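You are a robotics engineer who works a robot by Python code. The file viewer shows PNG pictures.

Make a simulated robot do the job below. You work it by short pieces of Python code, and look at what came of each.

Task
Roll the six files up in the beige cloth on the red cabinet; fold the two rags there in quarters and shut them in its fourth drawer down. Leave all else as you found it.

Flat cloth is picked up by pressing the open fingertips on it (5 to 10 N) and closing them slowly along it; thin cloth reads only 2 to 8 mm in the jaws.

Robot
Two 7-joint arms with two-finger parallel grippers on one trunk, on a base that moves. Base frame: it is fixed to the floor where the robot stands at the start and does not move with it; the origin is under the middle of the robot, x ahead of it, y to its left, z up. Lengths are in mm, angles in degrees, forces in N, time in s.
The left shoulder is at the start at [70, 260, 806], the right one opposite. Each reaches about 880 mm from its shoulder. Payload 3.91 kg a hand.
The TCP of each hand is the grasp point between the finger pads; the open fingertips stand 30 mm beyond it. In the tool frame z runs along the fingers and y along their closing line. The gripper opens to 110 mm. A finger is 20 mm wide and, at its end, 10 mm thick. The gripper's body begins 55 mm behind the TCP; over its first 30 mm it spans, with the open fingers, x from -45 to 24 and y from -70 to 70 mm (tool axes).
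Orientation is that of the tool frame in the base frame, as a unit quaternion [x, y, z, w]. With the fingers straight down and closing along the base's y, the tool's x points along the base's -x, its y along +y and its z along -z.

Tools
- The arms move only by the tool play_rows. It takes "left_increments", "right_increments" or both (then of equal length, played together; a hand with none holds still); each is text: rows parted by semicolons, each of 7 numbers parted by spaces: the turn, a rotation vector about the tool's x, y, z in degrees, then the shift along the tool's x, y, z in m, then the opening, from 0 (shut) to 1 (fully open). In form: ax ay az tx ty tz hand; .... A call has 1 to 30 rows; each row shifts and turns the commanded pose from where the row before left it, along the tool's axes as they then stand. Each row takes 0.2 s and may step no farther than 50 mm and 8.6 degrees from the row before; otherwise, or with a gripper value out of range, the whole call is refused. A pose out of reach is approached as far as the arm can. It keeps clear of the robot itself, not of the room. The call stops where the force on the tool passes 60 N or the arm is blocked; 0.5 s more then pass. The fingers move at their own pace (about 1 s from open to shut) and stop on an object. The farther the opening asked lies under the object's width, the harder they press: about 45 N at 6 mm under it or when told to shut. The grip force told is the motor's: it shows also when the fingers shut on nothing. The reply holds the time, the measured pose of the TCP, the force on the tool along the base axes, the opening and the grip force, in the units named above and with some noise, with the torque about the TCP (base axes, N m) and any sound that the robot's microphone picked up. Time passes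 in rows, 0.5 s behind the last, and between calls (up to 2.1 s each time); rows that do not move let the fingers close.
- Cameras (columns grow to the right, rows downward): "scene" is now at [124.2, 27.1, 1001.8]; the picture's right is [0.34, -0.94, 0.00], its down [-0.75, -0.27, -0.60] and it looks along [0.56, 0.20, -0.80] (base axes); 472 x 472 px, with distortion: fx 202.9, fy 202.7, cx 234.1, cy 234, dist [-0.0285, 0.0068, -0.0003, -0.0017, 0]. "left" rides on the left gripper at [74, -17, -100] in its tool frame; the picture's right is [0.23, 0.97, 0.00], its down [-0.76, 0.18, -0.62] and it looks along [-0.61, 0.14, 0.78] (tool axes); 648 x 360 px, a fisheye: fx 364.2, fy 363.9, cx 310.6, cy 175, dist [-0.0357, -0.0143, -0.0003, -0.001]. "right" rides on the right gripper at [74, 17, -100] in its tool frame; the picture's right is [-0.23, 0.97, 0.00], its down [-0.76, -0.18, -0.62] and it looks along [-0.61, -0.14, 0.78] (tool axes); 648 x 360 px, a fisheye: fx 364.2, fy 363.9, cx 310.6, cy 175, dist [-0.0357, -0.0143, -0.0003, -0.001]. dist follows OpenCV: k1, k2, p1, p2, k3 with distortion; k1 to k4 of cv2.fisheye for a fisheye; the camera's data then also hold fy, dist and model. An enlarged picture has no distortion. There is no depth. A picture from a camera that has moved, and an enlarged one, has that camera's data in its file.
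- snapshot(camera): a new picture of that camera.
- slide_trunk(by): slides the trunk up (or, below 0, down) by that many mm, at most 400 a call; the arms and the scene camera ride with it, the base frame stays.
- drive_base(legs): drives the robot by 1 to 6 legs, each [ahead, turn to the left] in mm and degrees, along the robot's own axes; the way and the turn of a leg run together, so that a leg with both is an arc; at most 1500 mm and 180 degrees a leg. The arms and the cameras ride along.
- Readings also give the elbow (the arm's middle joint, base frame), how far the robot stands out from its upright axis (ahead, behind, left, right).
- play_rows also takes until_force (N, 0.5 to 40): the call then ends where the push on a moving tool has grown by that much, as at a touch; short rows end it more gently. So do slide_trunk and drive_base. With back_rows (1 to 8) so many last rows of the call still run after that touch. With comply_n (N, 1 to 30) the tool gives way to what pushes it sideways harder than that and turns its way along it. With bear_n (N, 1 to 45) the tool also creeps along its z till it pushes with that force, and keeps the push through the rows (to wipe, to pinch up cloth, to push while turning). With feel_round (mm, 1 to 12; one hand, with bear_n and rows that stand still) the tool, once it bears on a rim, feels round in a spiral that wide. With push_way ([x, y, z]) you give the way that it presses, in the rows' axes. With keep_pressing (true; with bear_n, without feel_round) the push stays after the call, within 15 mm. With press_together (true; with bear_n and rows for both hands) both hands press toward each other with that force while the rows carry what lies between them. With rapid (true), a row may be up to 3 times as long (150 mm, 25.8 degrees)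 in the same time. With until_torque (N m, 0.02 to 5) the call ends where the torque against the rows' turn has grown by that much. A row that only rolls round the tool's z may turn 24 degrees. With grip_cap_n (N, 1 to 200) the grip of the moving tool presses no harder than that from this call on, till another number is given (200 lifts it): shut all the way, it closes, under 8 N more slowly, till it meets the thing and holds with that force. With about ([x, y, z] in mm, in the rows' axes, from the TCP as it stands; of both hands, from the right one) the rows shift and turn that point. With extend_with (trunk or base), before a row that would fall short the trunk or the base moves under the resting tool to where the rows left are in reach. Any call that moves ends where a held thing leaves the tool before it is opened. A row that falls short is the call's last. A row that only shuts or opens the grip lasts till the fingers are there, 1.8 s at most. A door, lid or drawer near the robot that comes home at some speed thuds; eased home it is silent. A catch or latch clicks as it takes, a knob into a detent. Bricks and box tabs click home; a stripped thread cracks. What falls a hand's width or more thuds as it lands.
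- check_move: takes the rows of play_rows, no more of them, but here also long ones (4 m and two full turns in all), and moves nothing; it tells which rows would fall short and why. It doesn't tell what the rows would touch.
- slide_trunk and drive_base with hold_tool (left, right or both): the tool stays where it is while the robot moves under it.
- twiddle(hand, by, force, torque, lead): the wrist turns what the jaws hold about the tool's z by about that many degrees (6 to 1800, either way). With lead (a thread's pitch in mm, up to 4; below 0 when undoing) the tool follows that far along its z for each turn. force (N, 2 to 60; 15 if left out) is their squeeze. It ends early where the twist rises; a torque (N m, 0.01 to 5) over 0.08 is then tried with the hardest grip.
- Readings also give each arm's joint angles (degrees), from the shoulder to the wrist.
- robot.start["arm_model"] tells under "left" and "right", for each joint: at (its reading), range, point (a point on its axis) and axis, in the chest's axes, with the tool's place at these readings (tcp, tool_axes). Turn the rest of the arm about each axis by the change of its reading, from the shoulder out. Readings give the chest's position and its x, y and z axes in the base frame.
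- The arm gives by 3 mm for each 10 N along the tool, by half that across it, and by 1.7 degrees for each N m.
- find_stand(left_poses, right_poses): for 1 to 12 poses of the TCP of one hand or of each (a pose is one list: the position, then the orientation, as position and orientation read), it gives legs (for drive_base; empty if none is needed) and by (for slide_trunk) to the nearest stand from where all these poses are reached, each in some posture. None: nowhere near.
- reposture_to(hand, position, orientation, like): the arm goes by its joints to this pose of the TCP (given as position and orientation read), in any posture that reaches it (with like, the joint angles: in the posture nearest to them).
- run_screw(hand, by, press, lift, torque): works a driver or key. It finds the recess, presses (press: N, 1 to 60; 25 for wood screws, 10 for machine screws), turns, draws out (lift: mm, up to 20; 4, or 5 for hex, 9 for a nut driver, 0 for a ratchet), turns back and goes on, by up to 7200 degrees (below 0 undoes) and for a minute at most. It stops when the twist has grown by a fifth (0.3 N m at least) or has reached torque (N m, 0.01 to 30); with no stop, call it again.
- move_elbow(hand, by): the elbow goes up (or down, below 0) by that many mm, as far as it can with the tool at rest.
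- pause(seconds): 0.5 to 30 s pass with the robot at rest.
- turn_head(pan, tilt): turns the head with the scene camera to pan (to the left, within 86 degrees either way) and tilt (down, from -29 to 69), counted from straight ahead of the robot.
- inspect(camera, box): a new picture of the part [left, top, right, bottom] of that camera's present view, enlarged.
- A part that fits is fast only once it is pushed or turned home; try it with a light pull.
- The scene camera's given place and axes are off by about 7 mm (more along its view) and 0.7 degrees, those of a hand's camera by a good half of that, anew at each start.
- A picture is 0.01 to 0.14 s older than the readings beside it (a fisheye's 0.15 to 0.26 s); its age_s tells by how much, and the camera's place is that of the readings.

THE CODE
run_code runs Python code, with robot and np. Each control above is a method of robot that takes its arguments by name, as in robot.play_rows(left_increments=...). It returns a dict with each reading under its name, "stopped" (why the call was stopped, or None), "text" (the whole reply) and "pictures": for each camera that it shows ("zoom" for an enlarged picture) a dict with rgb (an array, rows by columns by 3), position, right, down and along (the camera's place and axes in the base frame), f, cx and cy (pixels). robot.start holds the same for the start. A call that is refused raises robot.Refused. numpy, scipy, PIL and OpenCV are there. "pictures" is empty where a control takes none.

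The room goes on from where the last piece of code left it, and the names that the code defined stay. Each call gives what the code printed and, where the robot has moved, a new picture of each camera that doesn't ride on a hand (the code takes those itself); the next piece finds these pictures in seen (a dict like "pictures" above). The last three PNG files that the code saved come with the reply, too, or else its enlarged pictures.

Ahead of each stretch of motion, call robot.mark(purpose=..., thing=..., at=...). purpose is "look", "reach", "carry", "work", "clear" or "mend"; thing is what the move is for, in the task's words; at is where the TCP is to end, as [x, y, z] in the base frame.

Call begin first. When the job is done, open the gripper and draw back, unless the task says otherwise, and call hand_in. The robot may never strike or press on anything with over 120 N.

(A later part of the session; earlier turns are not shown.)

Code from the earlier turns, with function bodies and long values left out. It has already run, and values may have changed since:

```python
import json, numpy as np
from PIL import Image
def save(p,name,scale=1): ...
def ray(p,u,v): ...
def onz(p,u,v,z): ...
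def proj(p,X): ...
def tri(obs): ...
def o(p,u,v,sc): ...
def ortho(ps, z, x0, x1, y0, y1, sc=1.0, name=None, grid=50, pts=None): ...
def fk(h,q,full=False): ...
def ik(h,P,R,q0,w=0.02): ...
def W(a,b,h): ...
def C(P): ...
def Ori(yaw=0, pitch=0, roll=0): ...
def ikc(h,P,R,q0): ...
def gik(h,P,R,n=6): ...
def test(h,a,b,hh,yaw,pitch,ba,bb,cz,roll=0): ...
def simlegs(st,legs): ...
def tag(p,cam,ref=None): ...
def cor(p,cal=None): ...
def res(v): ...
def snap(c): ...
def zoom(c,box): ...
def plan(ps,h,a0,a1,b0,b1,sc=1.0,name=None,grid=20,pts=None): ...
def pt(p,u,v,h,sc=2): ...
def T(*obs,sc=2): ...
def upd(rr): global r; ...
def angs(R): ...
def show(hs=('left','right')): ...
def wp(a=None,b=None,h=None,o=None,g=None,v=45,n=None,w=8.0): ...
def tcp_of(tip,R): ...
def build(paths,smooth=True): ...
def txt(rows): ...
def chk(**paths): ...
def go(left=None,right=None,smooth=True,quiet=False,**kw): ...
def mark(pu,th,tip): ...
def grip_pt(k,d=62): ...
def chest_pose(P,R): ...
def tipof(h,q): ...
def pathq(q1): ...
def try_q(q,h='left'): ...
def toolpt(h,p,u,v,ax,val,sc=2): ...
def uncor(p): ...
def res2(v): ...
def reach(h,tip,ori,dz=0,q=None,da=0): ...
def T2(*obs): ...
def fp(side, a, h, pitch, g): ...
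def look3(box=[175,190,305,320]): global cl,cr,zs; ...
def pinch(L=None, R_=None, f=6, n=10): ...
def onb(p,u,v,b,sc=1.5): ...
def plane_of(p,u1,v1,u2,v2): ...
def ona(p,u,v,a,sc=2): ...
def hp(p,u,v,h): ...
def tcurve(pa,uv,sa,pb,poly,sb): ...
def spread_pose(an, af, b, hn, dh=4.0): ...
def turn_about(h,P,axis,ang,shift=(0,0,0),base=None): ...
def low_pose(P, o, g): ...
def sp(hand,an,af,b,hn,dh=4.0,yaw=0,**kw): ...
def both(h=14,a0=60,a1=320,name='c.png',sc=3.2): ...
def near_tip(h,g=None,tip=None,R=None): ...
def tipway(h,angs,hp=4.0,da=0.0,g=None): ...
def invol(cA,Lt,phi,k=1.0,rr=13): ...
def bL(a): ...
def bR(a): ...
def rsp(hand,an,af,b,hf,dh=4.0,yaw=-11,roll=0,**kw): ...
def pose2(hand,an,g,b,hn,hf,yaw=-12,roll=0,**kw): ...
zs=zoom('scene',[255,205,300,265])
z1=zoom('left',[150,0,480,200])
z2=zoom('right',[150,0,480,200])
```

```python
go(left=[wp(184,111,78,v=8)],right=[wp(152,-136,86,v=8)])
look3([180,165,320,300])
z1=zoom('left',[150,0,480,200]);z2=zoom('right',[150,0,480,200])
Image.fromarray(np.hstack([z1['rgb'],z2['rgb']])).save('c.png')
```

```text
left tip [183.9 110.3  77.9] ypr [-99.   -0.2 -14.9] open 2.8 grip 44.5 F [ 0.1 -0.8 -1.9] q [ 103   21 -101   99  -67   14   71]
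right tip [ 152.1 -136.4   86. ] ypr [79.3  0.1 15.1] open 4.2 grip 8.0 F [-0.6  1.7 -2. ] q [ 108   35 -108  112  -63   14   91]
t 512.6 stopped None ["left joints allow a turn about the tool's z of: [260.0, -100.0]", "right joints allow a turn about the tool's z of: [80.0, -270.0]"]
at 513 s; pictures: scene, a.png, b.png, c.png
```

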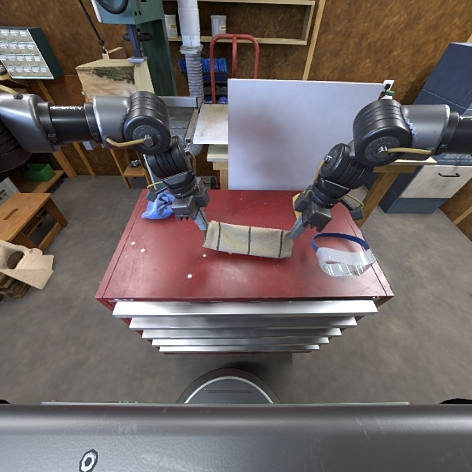

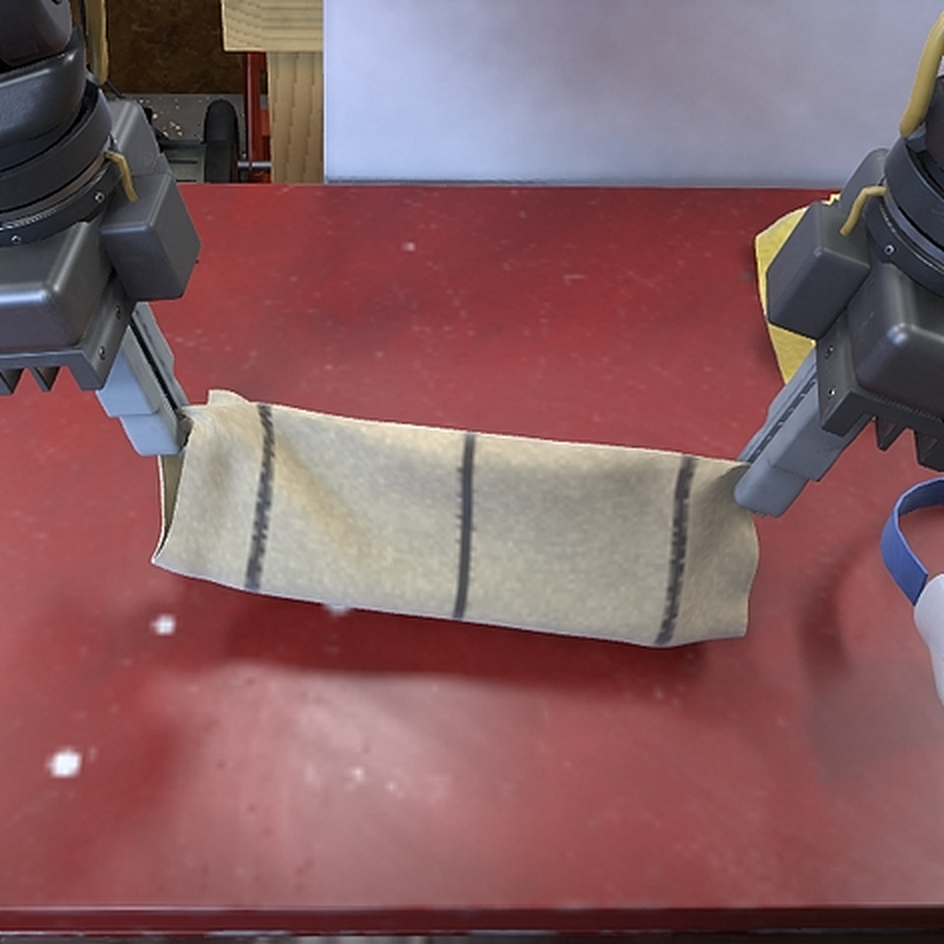

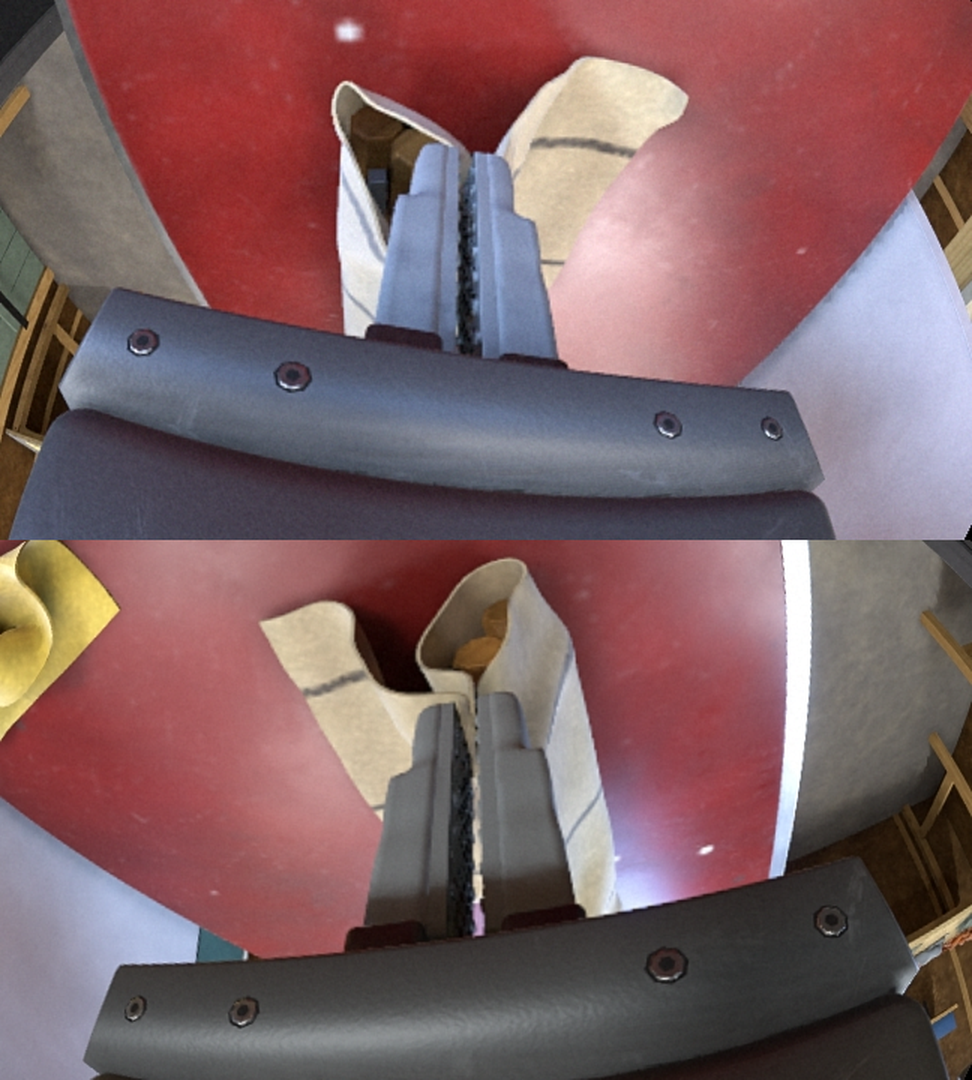

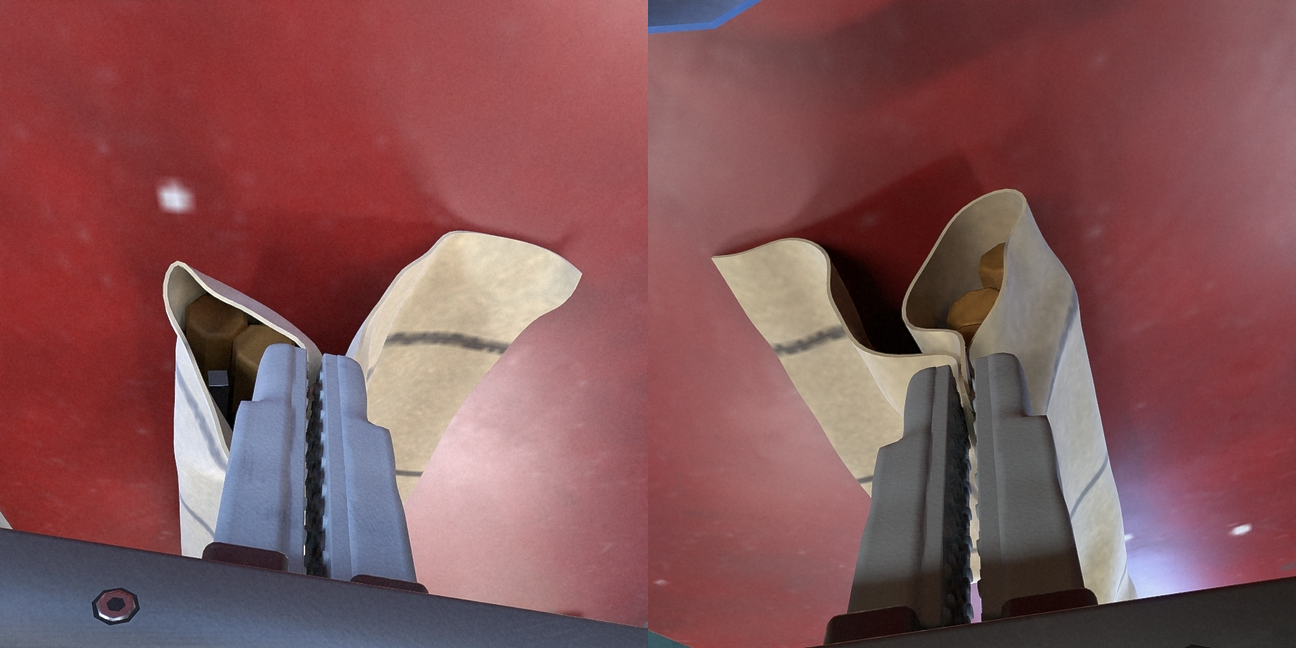

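```python
print('left low',T2((zs,153,560,2),(z1,177,262,1)))
print('right low',T2((zs,746,636,2),(z2,362,190,1)))
print('left end corner',pt(z1,582,273,1,1),'left touch',pt(z1,450,232,1,1))
print('right end corner',pt(z2,64,257,1,1),'right touch',pt(z2,160,240,1,1))
```

```text
left low ([146.5, 116.7, 36.3], [0.4, 0.4])
right low ([127.4, -142.0, 16.4], [1.1, 1.1])
left end corner [282.   99.7   1. ] left touch [231.6 111.3   1. ]
right end corner [ 226.9 -156.3    1. ] right touch [ 195.4 -147.1    1. ]
at 513 s; pictures: none, as the robot has not moved
```

```python
mark('work','beige cloth: pass the last turn under the files',(335,110,60))
Lp=[wp(165,112,102,v=10),wp(215,112,104,o=(-96,0,-15),v=15),wp(290,111,98,o=(-92,0,-15),v=15)]
Rp=[wp(140,-135,128,v=10),wp(195,-135,130,o=(83,0,15),v=15),wp(280,-136,124,o=(88,0,15),v=15)]
chk(left=Lp,right=Rp);go(left=Lp,right=Rp)
look3([180,150,320,290])
z1=zoom('left',[120,0,480,200]);z2=zoom('right',[150,0,510,200])
Image.fromarray(np.hstack([z1['rgb'],z2['rgb']])).save('c.png')
```

```text
{'left': 15, 'right': 15}
every row is in reach
left tip [290.5 111.1  97.1] ypr [-92.2   0.1 -15. ] open 2.8 grip 44.5 F [-0.2 -0.8 -1.8] q [ 104   10 -107   65  -69   27   56]
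right tip [ 280.5 -135.1  123.8] ypr [88.1 -0.2 15.1] open 4.2 grip 7.8 F [-0.8  1.9 -2.2] q [ 110   22 -114   75  -66   31   60]
t 516.6 stopped None ["left joints allow a turn about the tool's z of: [250.0, -120.0]", "right joints allow a turn about the tool's z of: [120.0, -250.0]"]
at 517 s; pictures: scene, a.png, b.png, c.png
```

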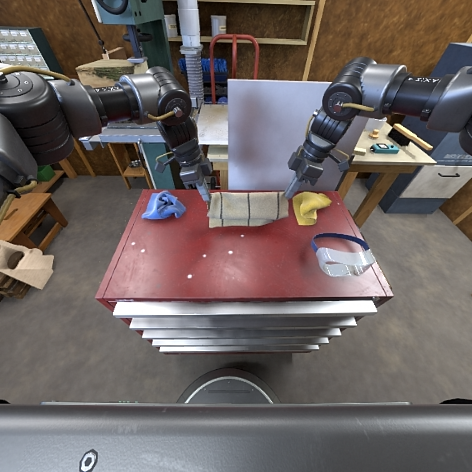

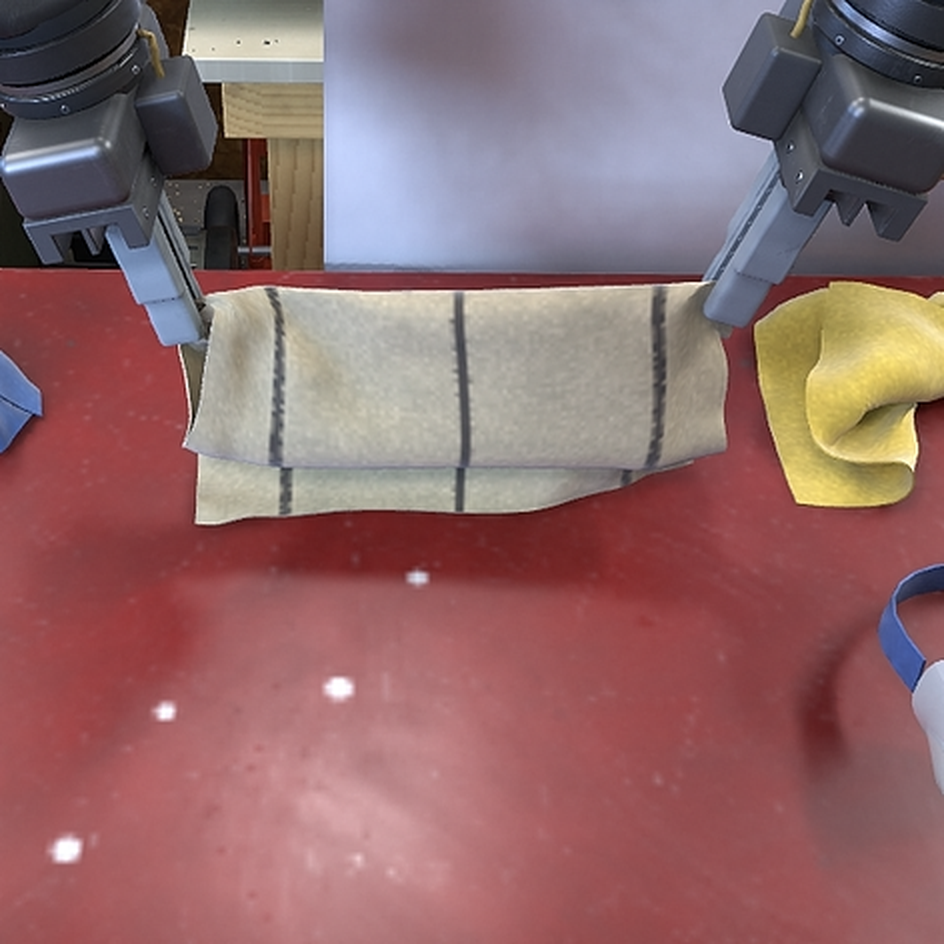

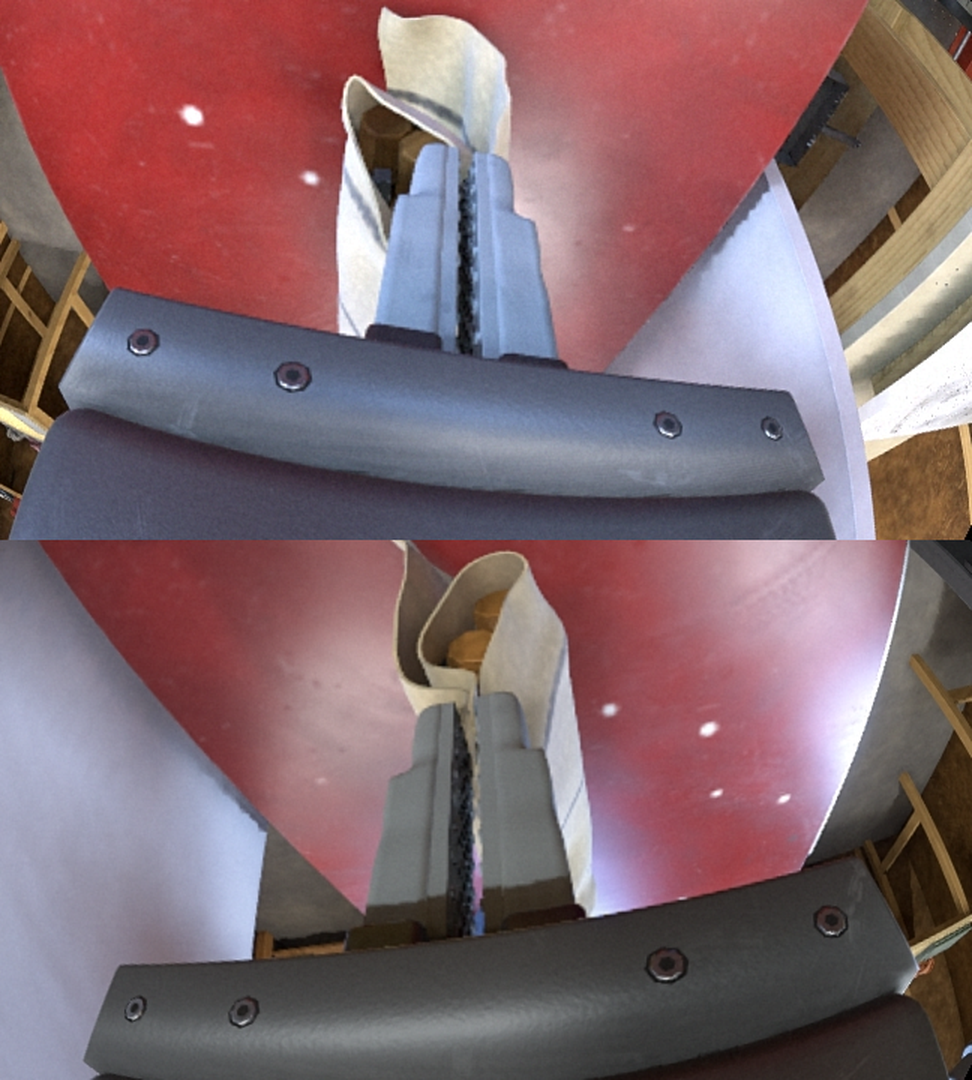

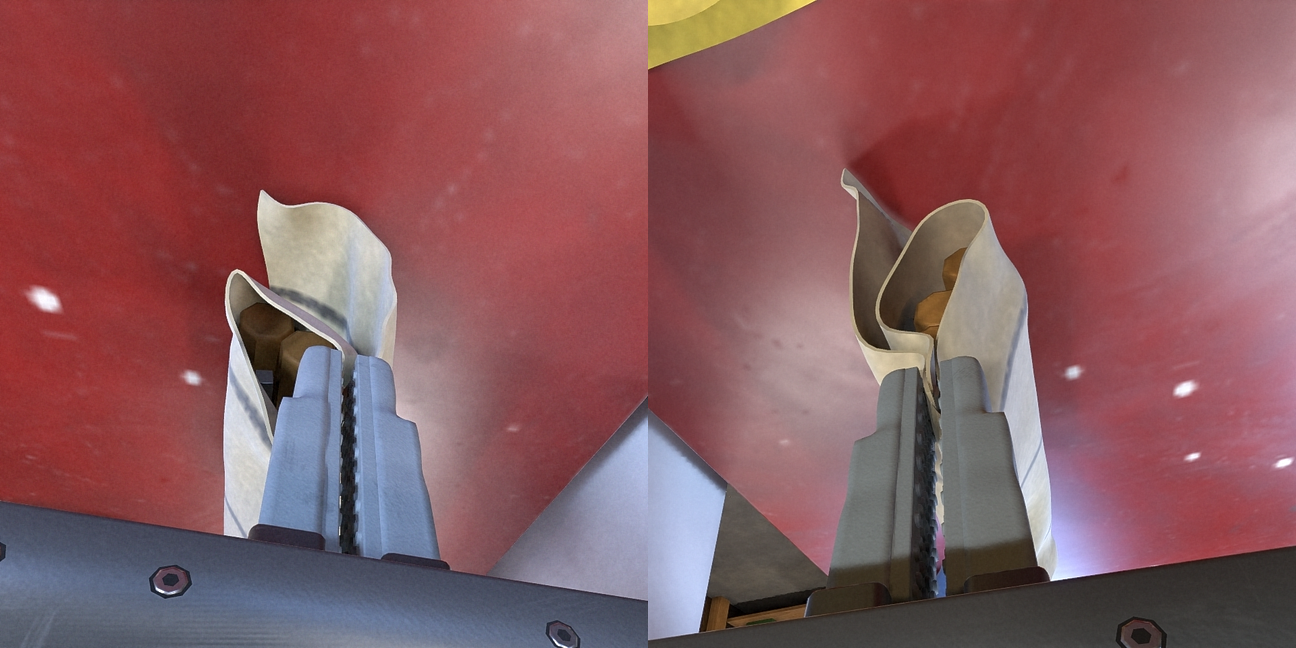

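```python
go(left=[wp(318,110,82,o=(-90,0,-15),v=9),wp(338,110,70,v=9)],right=[wp(314,-137,108,o=(90,0,15),v=9),wp(338,-137,95,v=9)])
look3([180,150,320,290])
z1=zoom('left',[120,0,480,200]);z2=zoom('right',[150,0,510,200])
Image.fromarray(np.hstack([z1['rgb'],z2['rgb']])).save('c.png')
```

```text
left tip [338.8 110.   69.1] ypr [-90.    0.1 -15.1] open 2.8 grip 44.7 F [-0.  -1.  -1.6] q [ 100    0 -117   41  -67   38   47]
right tip [ 338.1 -138.3   94.8] ypr [89.7  0.  15. ] open 4.2 grip 8.2 F [-0.8  1.8 -2.2] q [ 106   12 -122   53  -63   40   48]
t 519.6 stopped None ["left joints allow a turn about the tool's z of: [250.0, -140.0]", "right joints allow a turn about the tool's z of: [140.0, -240.0]"]
at 520 s; pictures: scene, a.png, b.png, c.png
```

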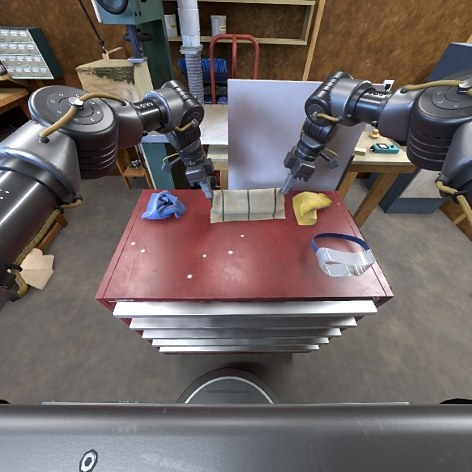

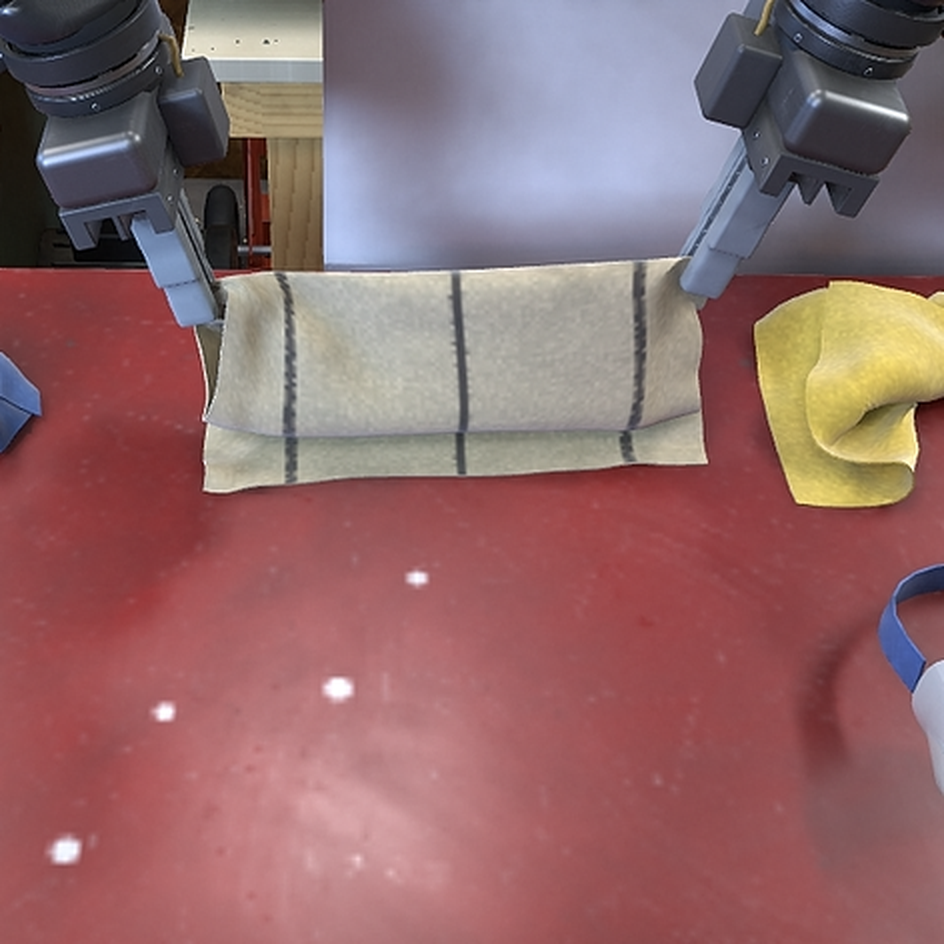

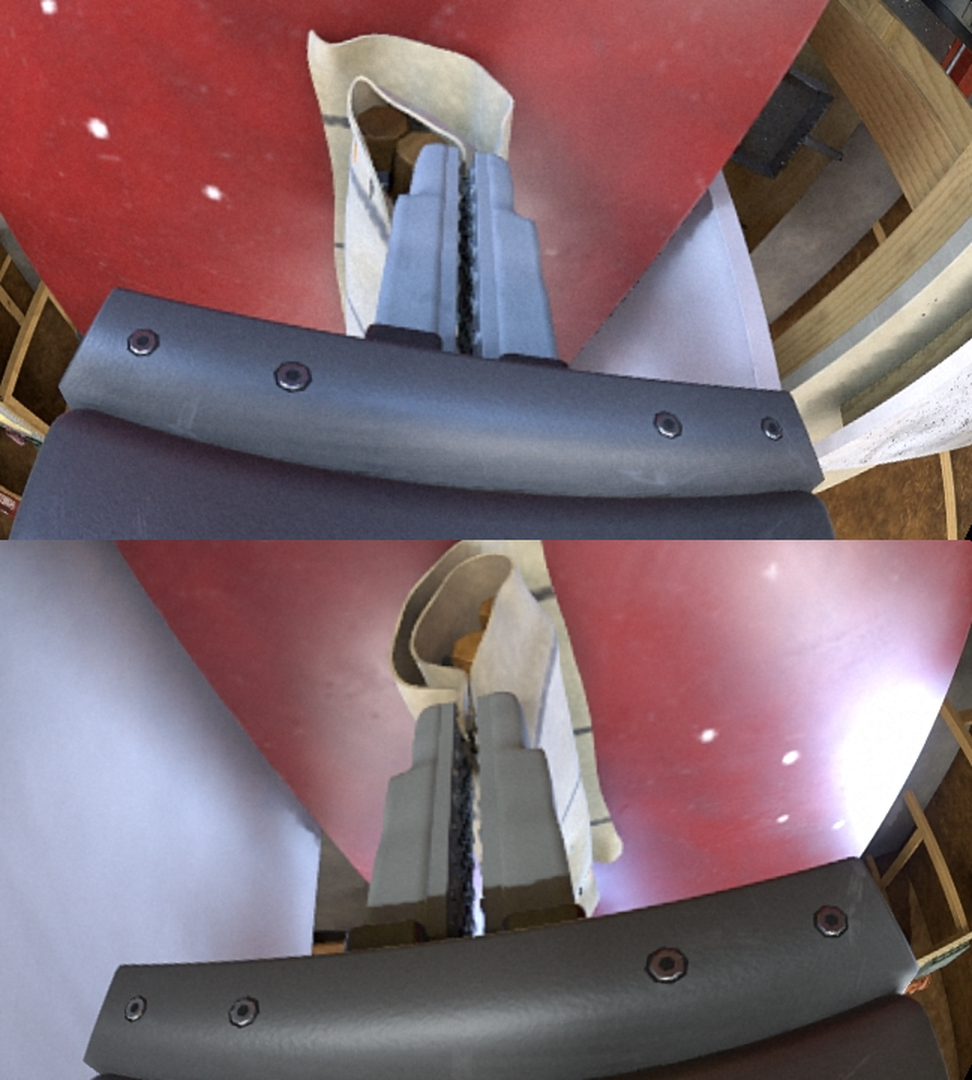

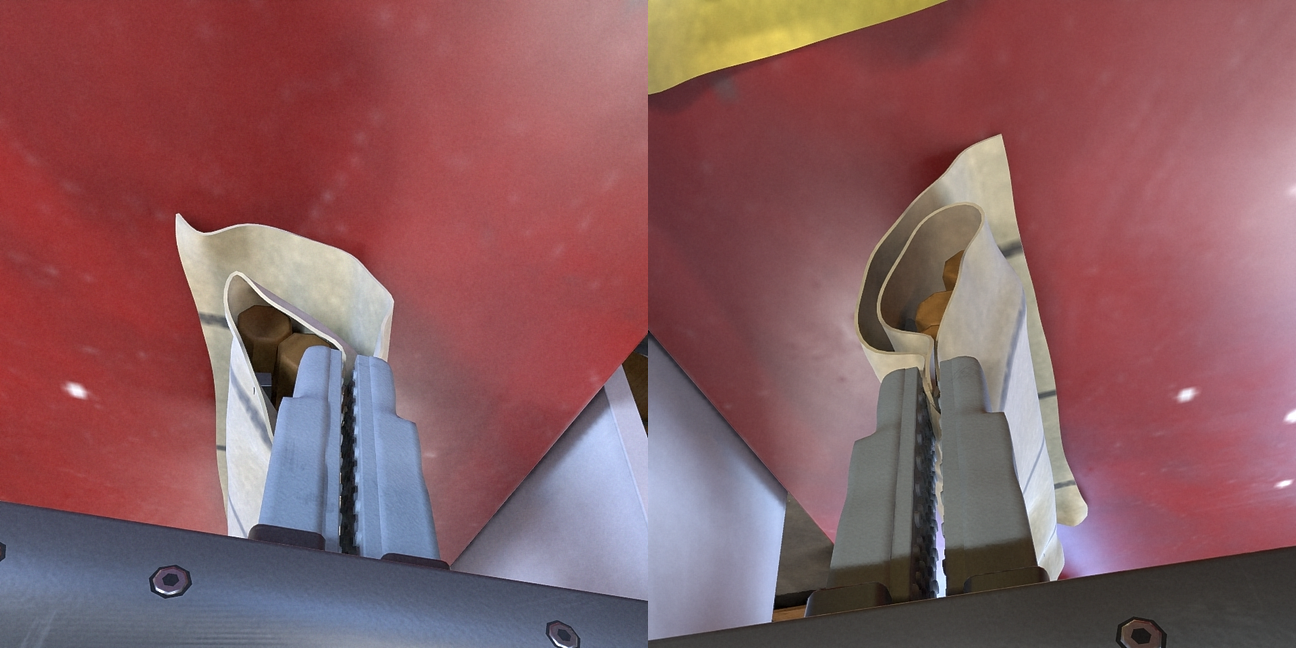

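```python
Lp=[wp(340,110,66,o=(-90,22,-15),v=9,w=6),wp(338,110,56,o=(-90,40,-15),v=6,w=6)]
Rp=[wp(341,-137,90,o=(90,20,15),v=9,w=6),wp(339,-137,76,o=(90,36,15),v=6,w=6)]
chk(left=Lp,right=Rp);go(left=Lp,right=Rp)
look3([180,150,320,290])
z1=zoom('left',[150,0,510,200]);z2=zoom('right',[120,0,480,200])
Image.fromarray(np.hstack([z1['rgb'],z2['rgb']])).save('c.png')
```

```text
{'left': 8, 'right': 8}
every row is in reach
left tip [336.9 110.6  57.5] ypr [-89.7  40.1 -14.8] open 2.8 grip 45.0 F [ 0.5 -1.1 -1. ] q [  96   19 -107   95  -50  -31   74]
right tip [ 339.5 -136.9   76.9] ypr [90.  36.1 14.7] open 4.0 grip 7.1 F [-0.6  1.7 -0.8] q [ 103   31 -113   98  -46  -20   69]
t 522.2 stopped None ["left joints allow a turn about the tool's z of: [260.0, -110.0]", "right joints allow a turn about the tool's z of: [110.0, -250.0]"]
at 522 s; pictures: scene, a.png, b.png, c.png
```

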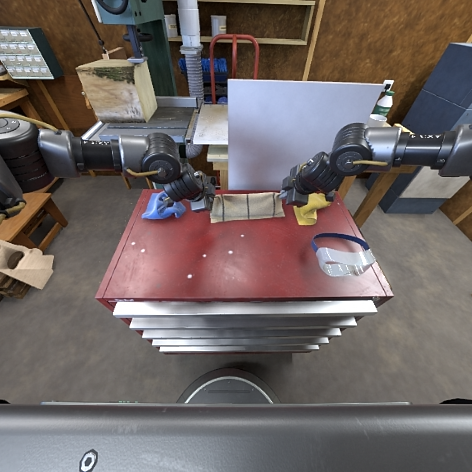

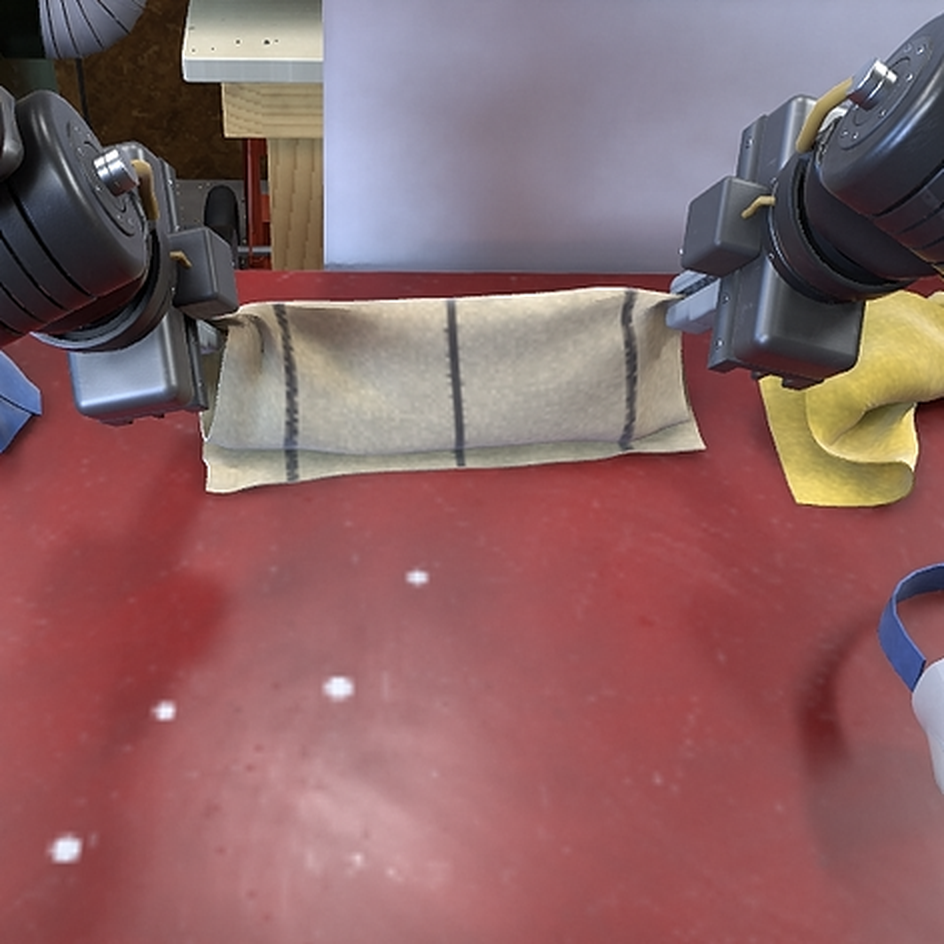

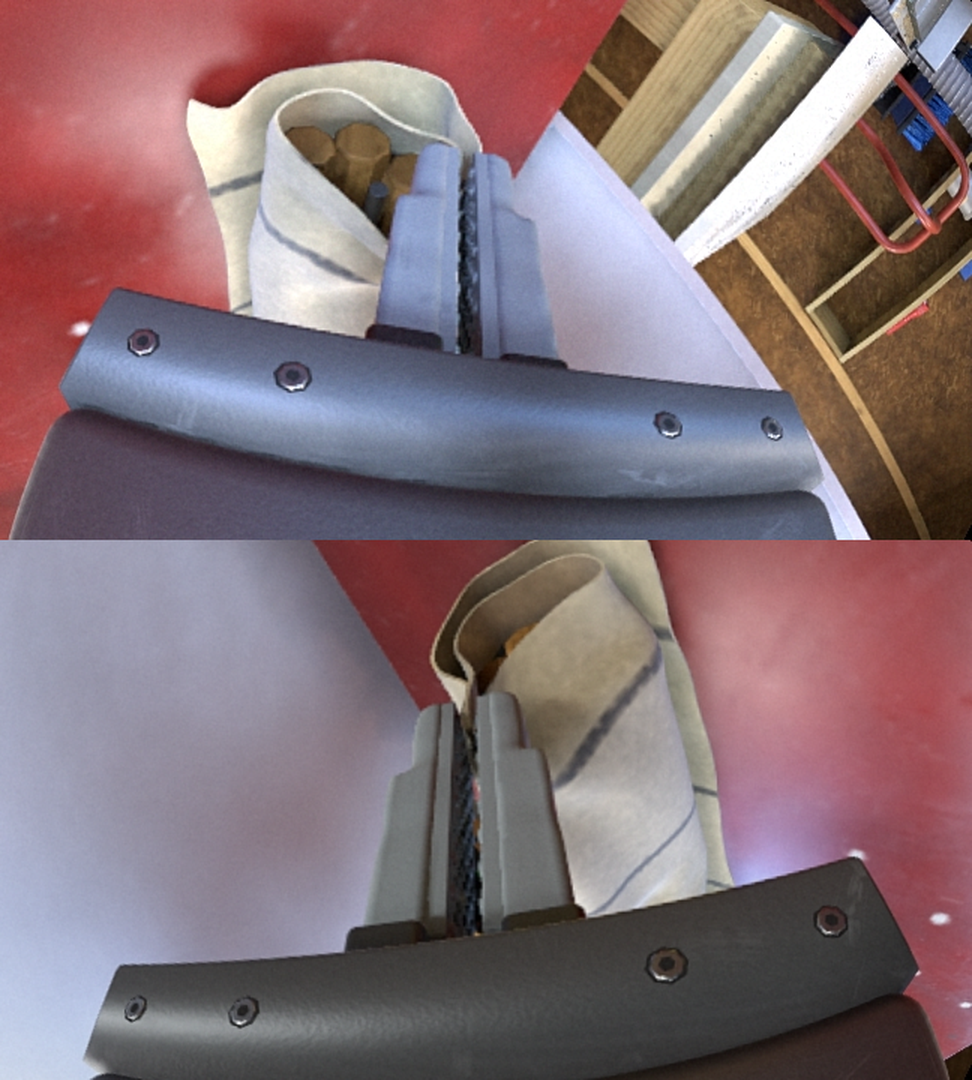

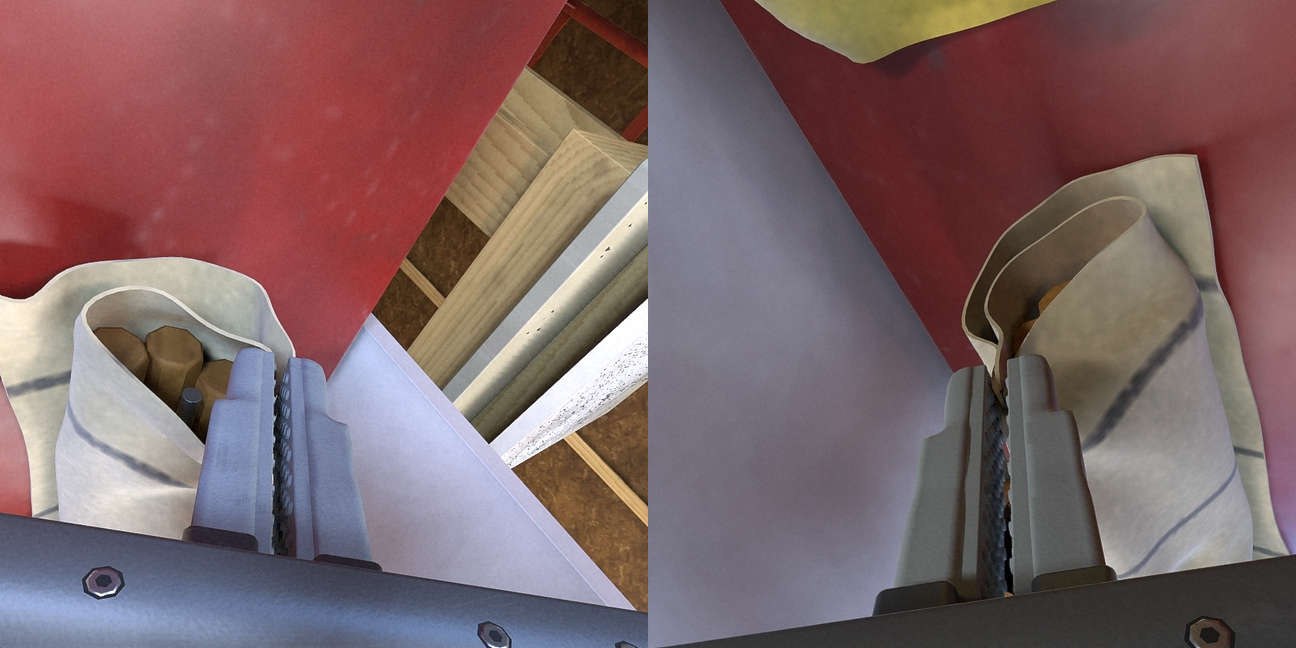

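```python
for n_,uv in (('H1',(120,345)),('H2',(174,345)),('H3',(215,377))): print(n_,onb(z1,*uv,98,1))
print('end L',pt(zs,207,491,1,2),'mid',pt(zs,460,466,1,2),'R',pt(zs,705,450,1,2))
print('foot',pt(zs,292,452,8,2),pt(zs,459,452,8,2),pt(zs,626,447,8,2))
print('R handles',onb(z2,400,297,-122,1),onb(z2,378,330,-122,1))
```

```text
H1 [310.8  98.   21.7]
H2 [327.7  98.   24.7]
H3 [333.9  98.   40.2]
end L [273.4 107.5   1. ] mid [295.4 -24.2   1. ] R [ 311.3 -156.2    1. ]
foot [296.1  64.4   8. ] [298.8 -23.3   8. ] [ 305.2 -111.9    8. ]
R handles [ 359.5 -122.    21. ] [ 359.2 -122.    37.7]
at 522 s; pictures: none, as the robot has not moved
```

```python
Lp=[wp(322,112,53,o=(-90,46,-15),v=6),wp(300,112,42,o=(-90,50,-15),v=6)]
Rp=[wp(320,-137,68,o=(90,42,15),v=6),wp(296,-137,50,o=(90,48,15),v=6)]
go(left=Lp,right=Rp)
look3([180,150,320,290])
z1=zoom('left',[120,0,480,200]);z2=zoom('right',[150,0,510,200])
Image.fromarray(np.hstack([z1['rgb'],z2['rgb']])).save('c.png')
```

```text
left tip [300.2 112.3  42.2] ypr [-90.3  49.6 -15.3] open 2.8 grip 44.9 F [ 0.3 -0.9  0.3] q [  93   20 -110  107  -49  -50   82]
right tip [ 295.  -137.2   50. ] ypr [89.7 48.  15. ] open 4.0 grip 7.0 F [-0.9  1.1 -0.1] q [  98   34 -116  114  -40  -46   73]
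t 525.0 stopped None ["left joints allow a turn about the tool's z of: [270.0, -290.0]", "right joints allow a turn about the tool's z of: [110.0, -250.0]"]
at 525 s; pictures: scene, a.png, b.png, c.png
```

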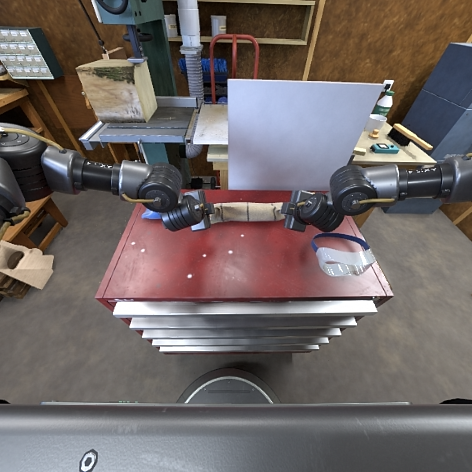

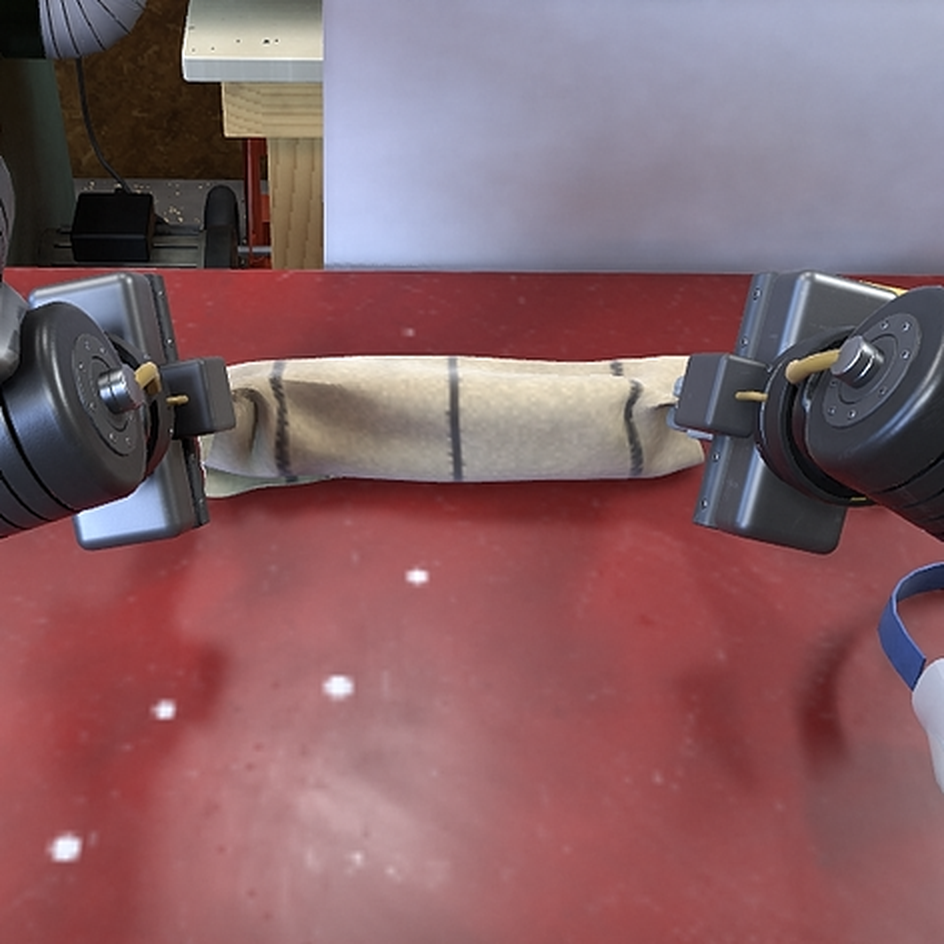

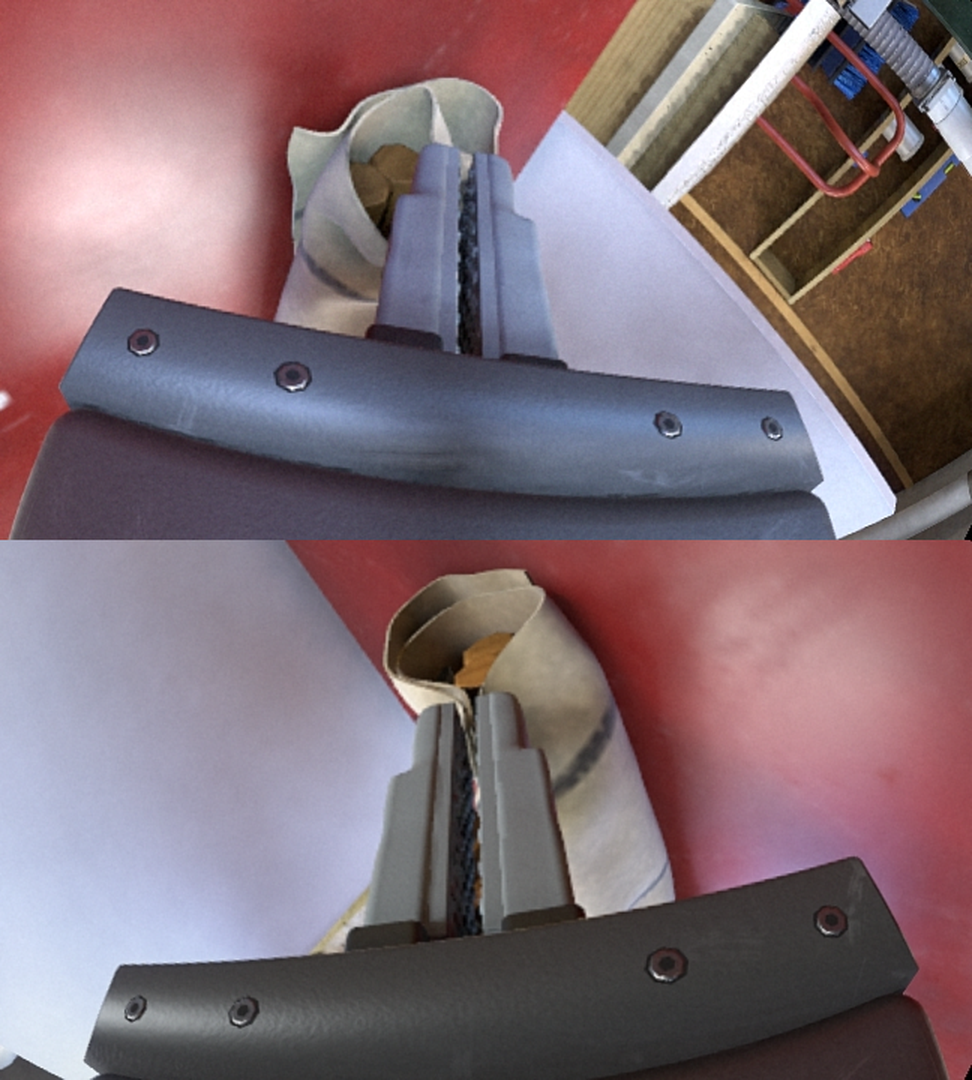

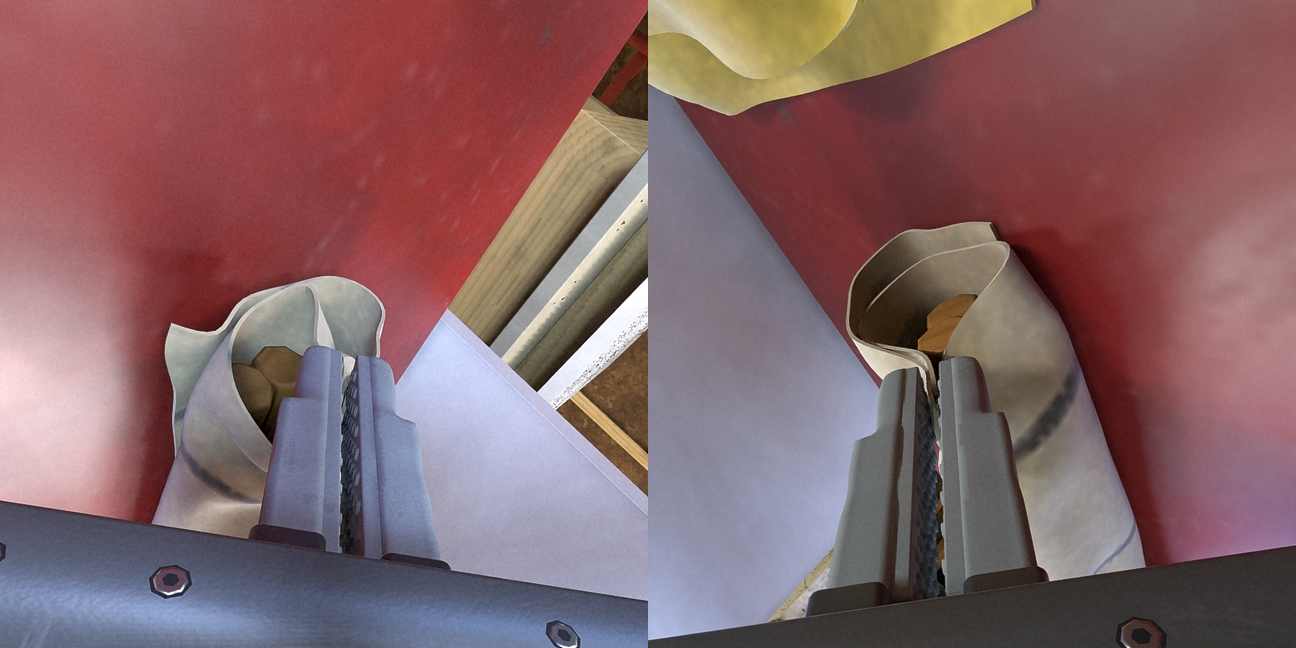

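```python
mark('clear','beige cloth: let go of the roll',(270,150,80))
Lp=[wp(g=16,n=3),wp(291,128,48,v=8),wp(268,160,80,o=(-90,30,-20),g=30,v=18)]
Rp=[wp(g=16,n=3),wp(286,-153,57,v=8),wp(262,-180,92,o=(90,30,20),g=30,v=18)]
go(left=Lp,right=Rp)
look3([195,170,305,260])
z1=zoom('left',[200,0,500,220]);z2=zoom('right',[130,0,430,220])
Image.fromarray(np.hstack([z1['rgb'],z2['rgb']])).save('c.png')
```

```text
left tip [268.  159.6  79.8] ypr [-90.2  30.2 -20. ] open 29.6 grip 0.0 F [ 0.4 -0.2  0.2] q [ 101   32 -106  109  -52  -20   78]
right tip [ 262.9 -179.5   92.4] ypr [90.1 30.2 20. ] open 30.0 grip 0.1 F [-1.   0.9  0.1] q [ 108   44 -114  113  -46  -14   72]
t 527.9 stopped None ["left joints allow a turn about the tool's z of: [260.0, -100.0]", "right joints allow a turn about the tool's z of: [100.0, -250.0]"]
at 528 s; pictures: scene, a.png, b.png, c.png
```

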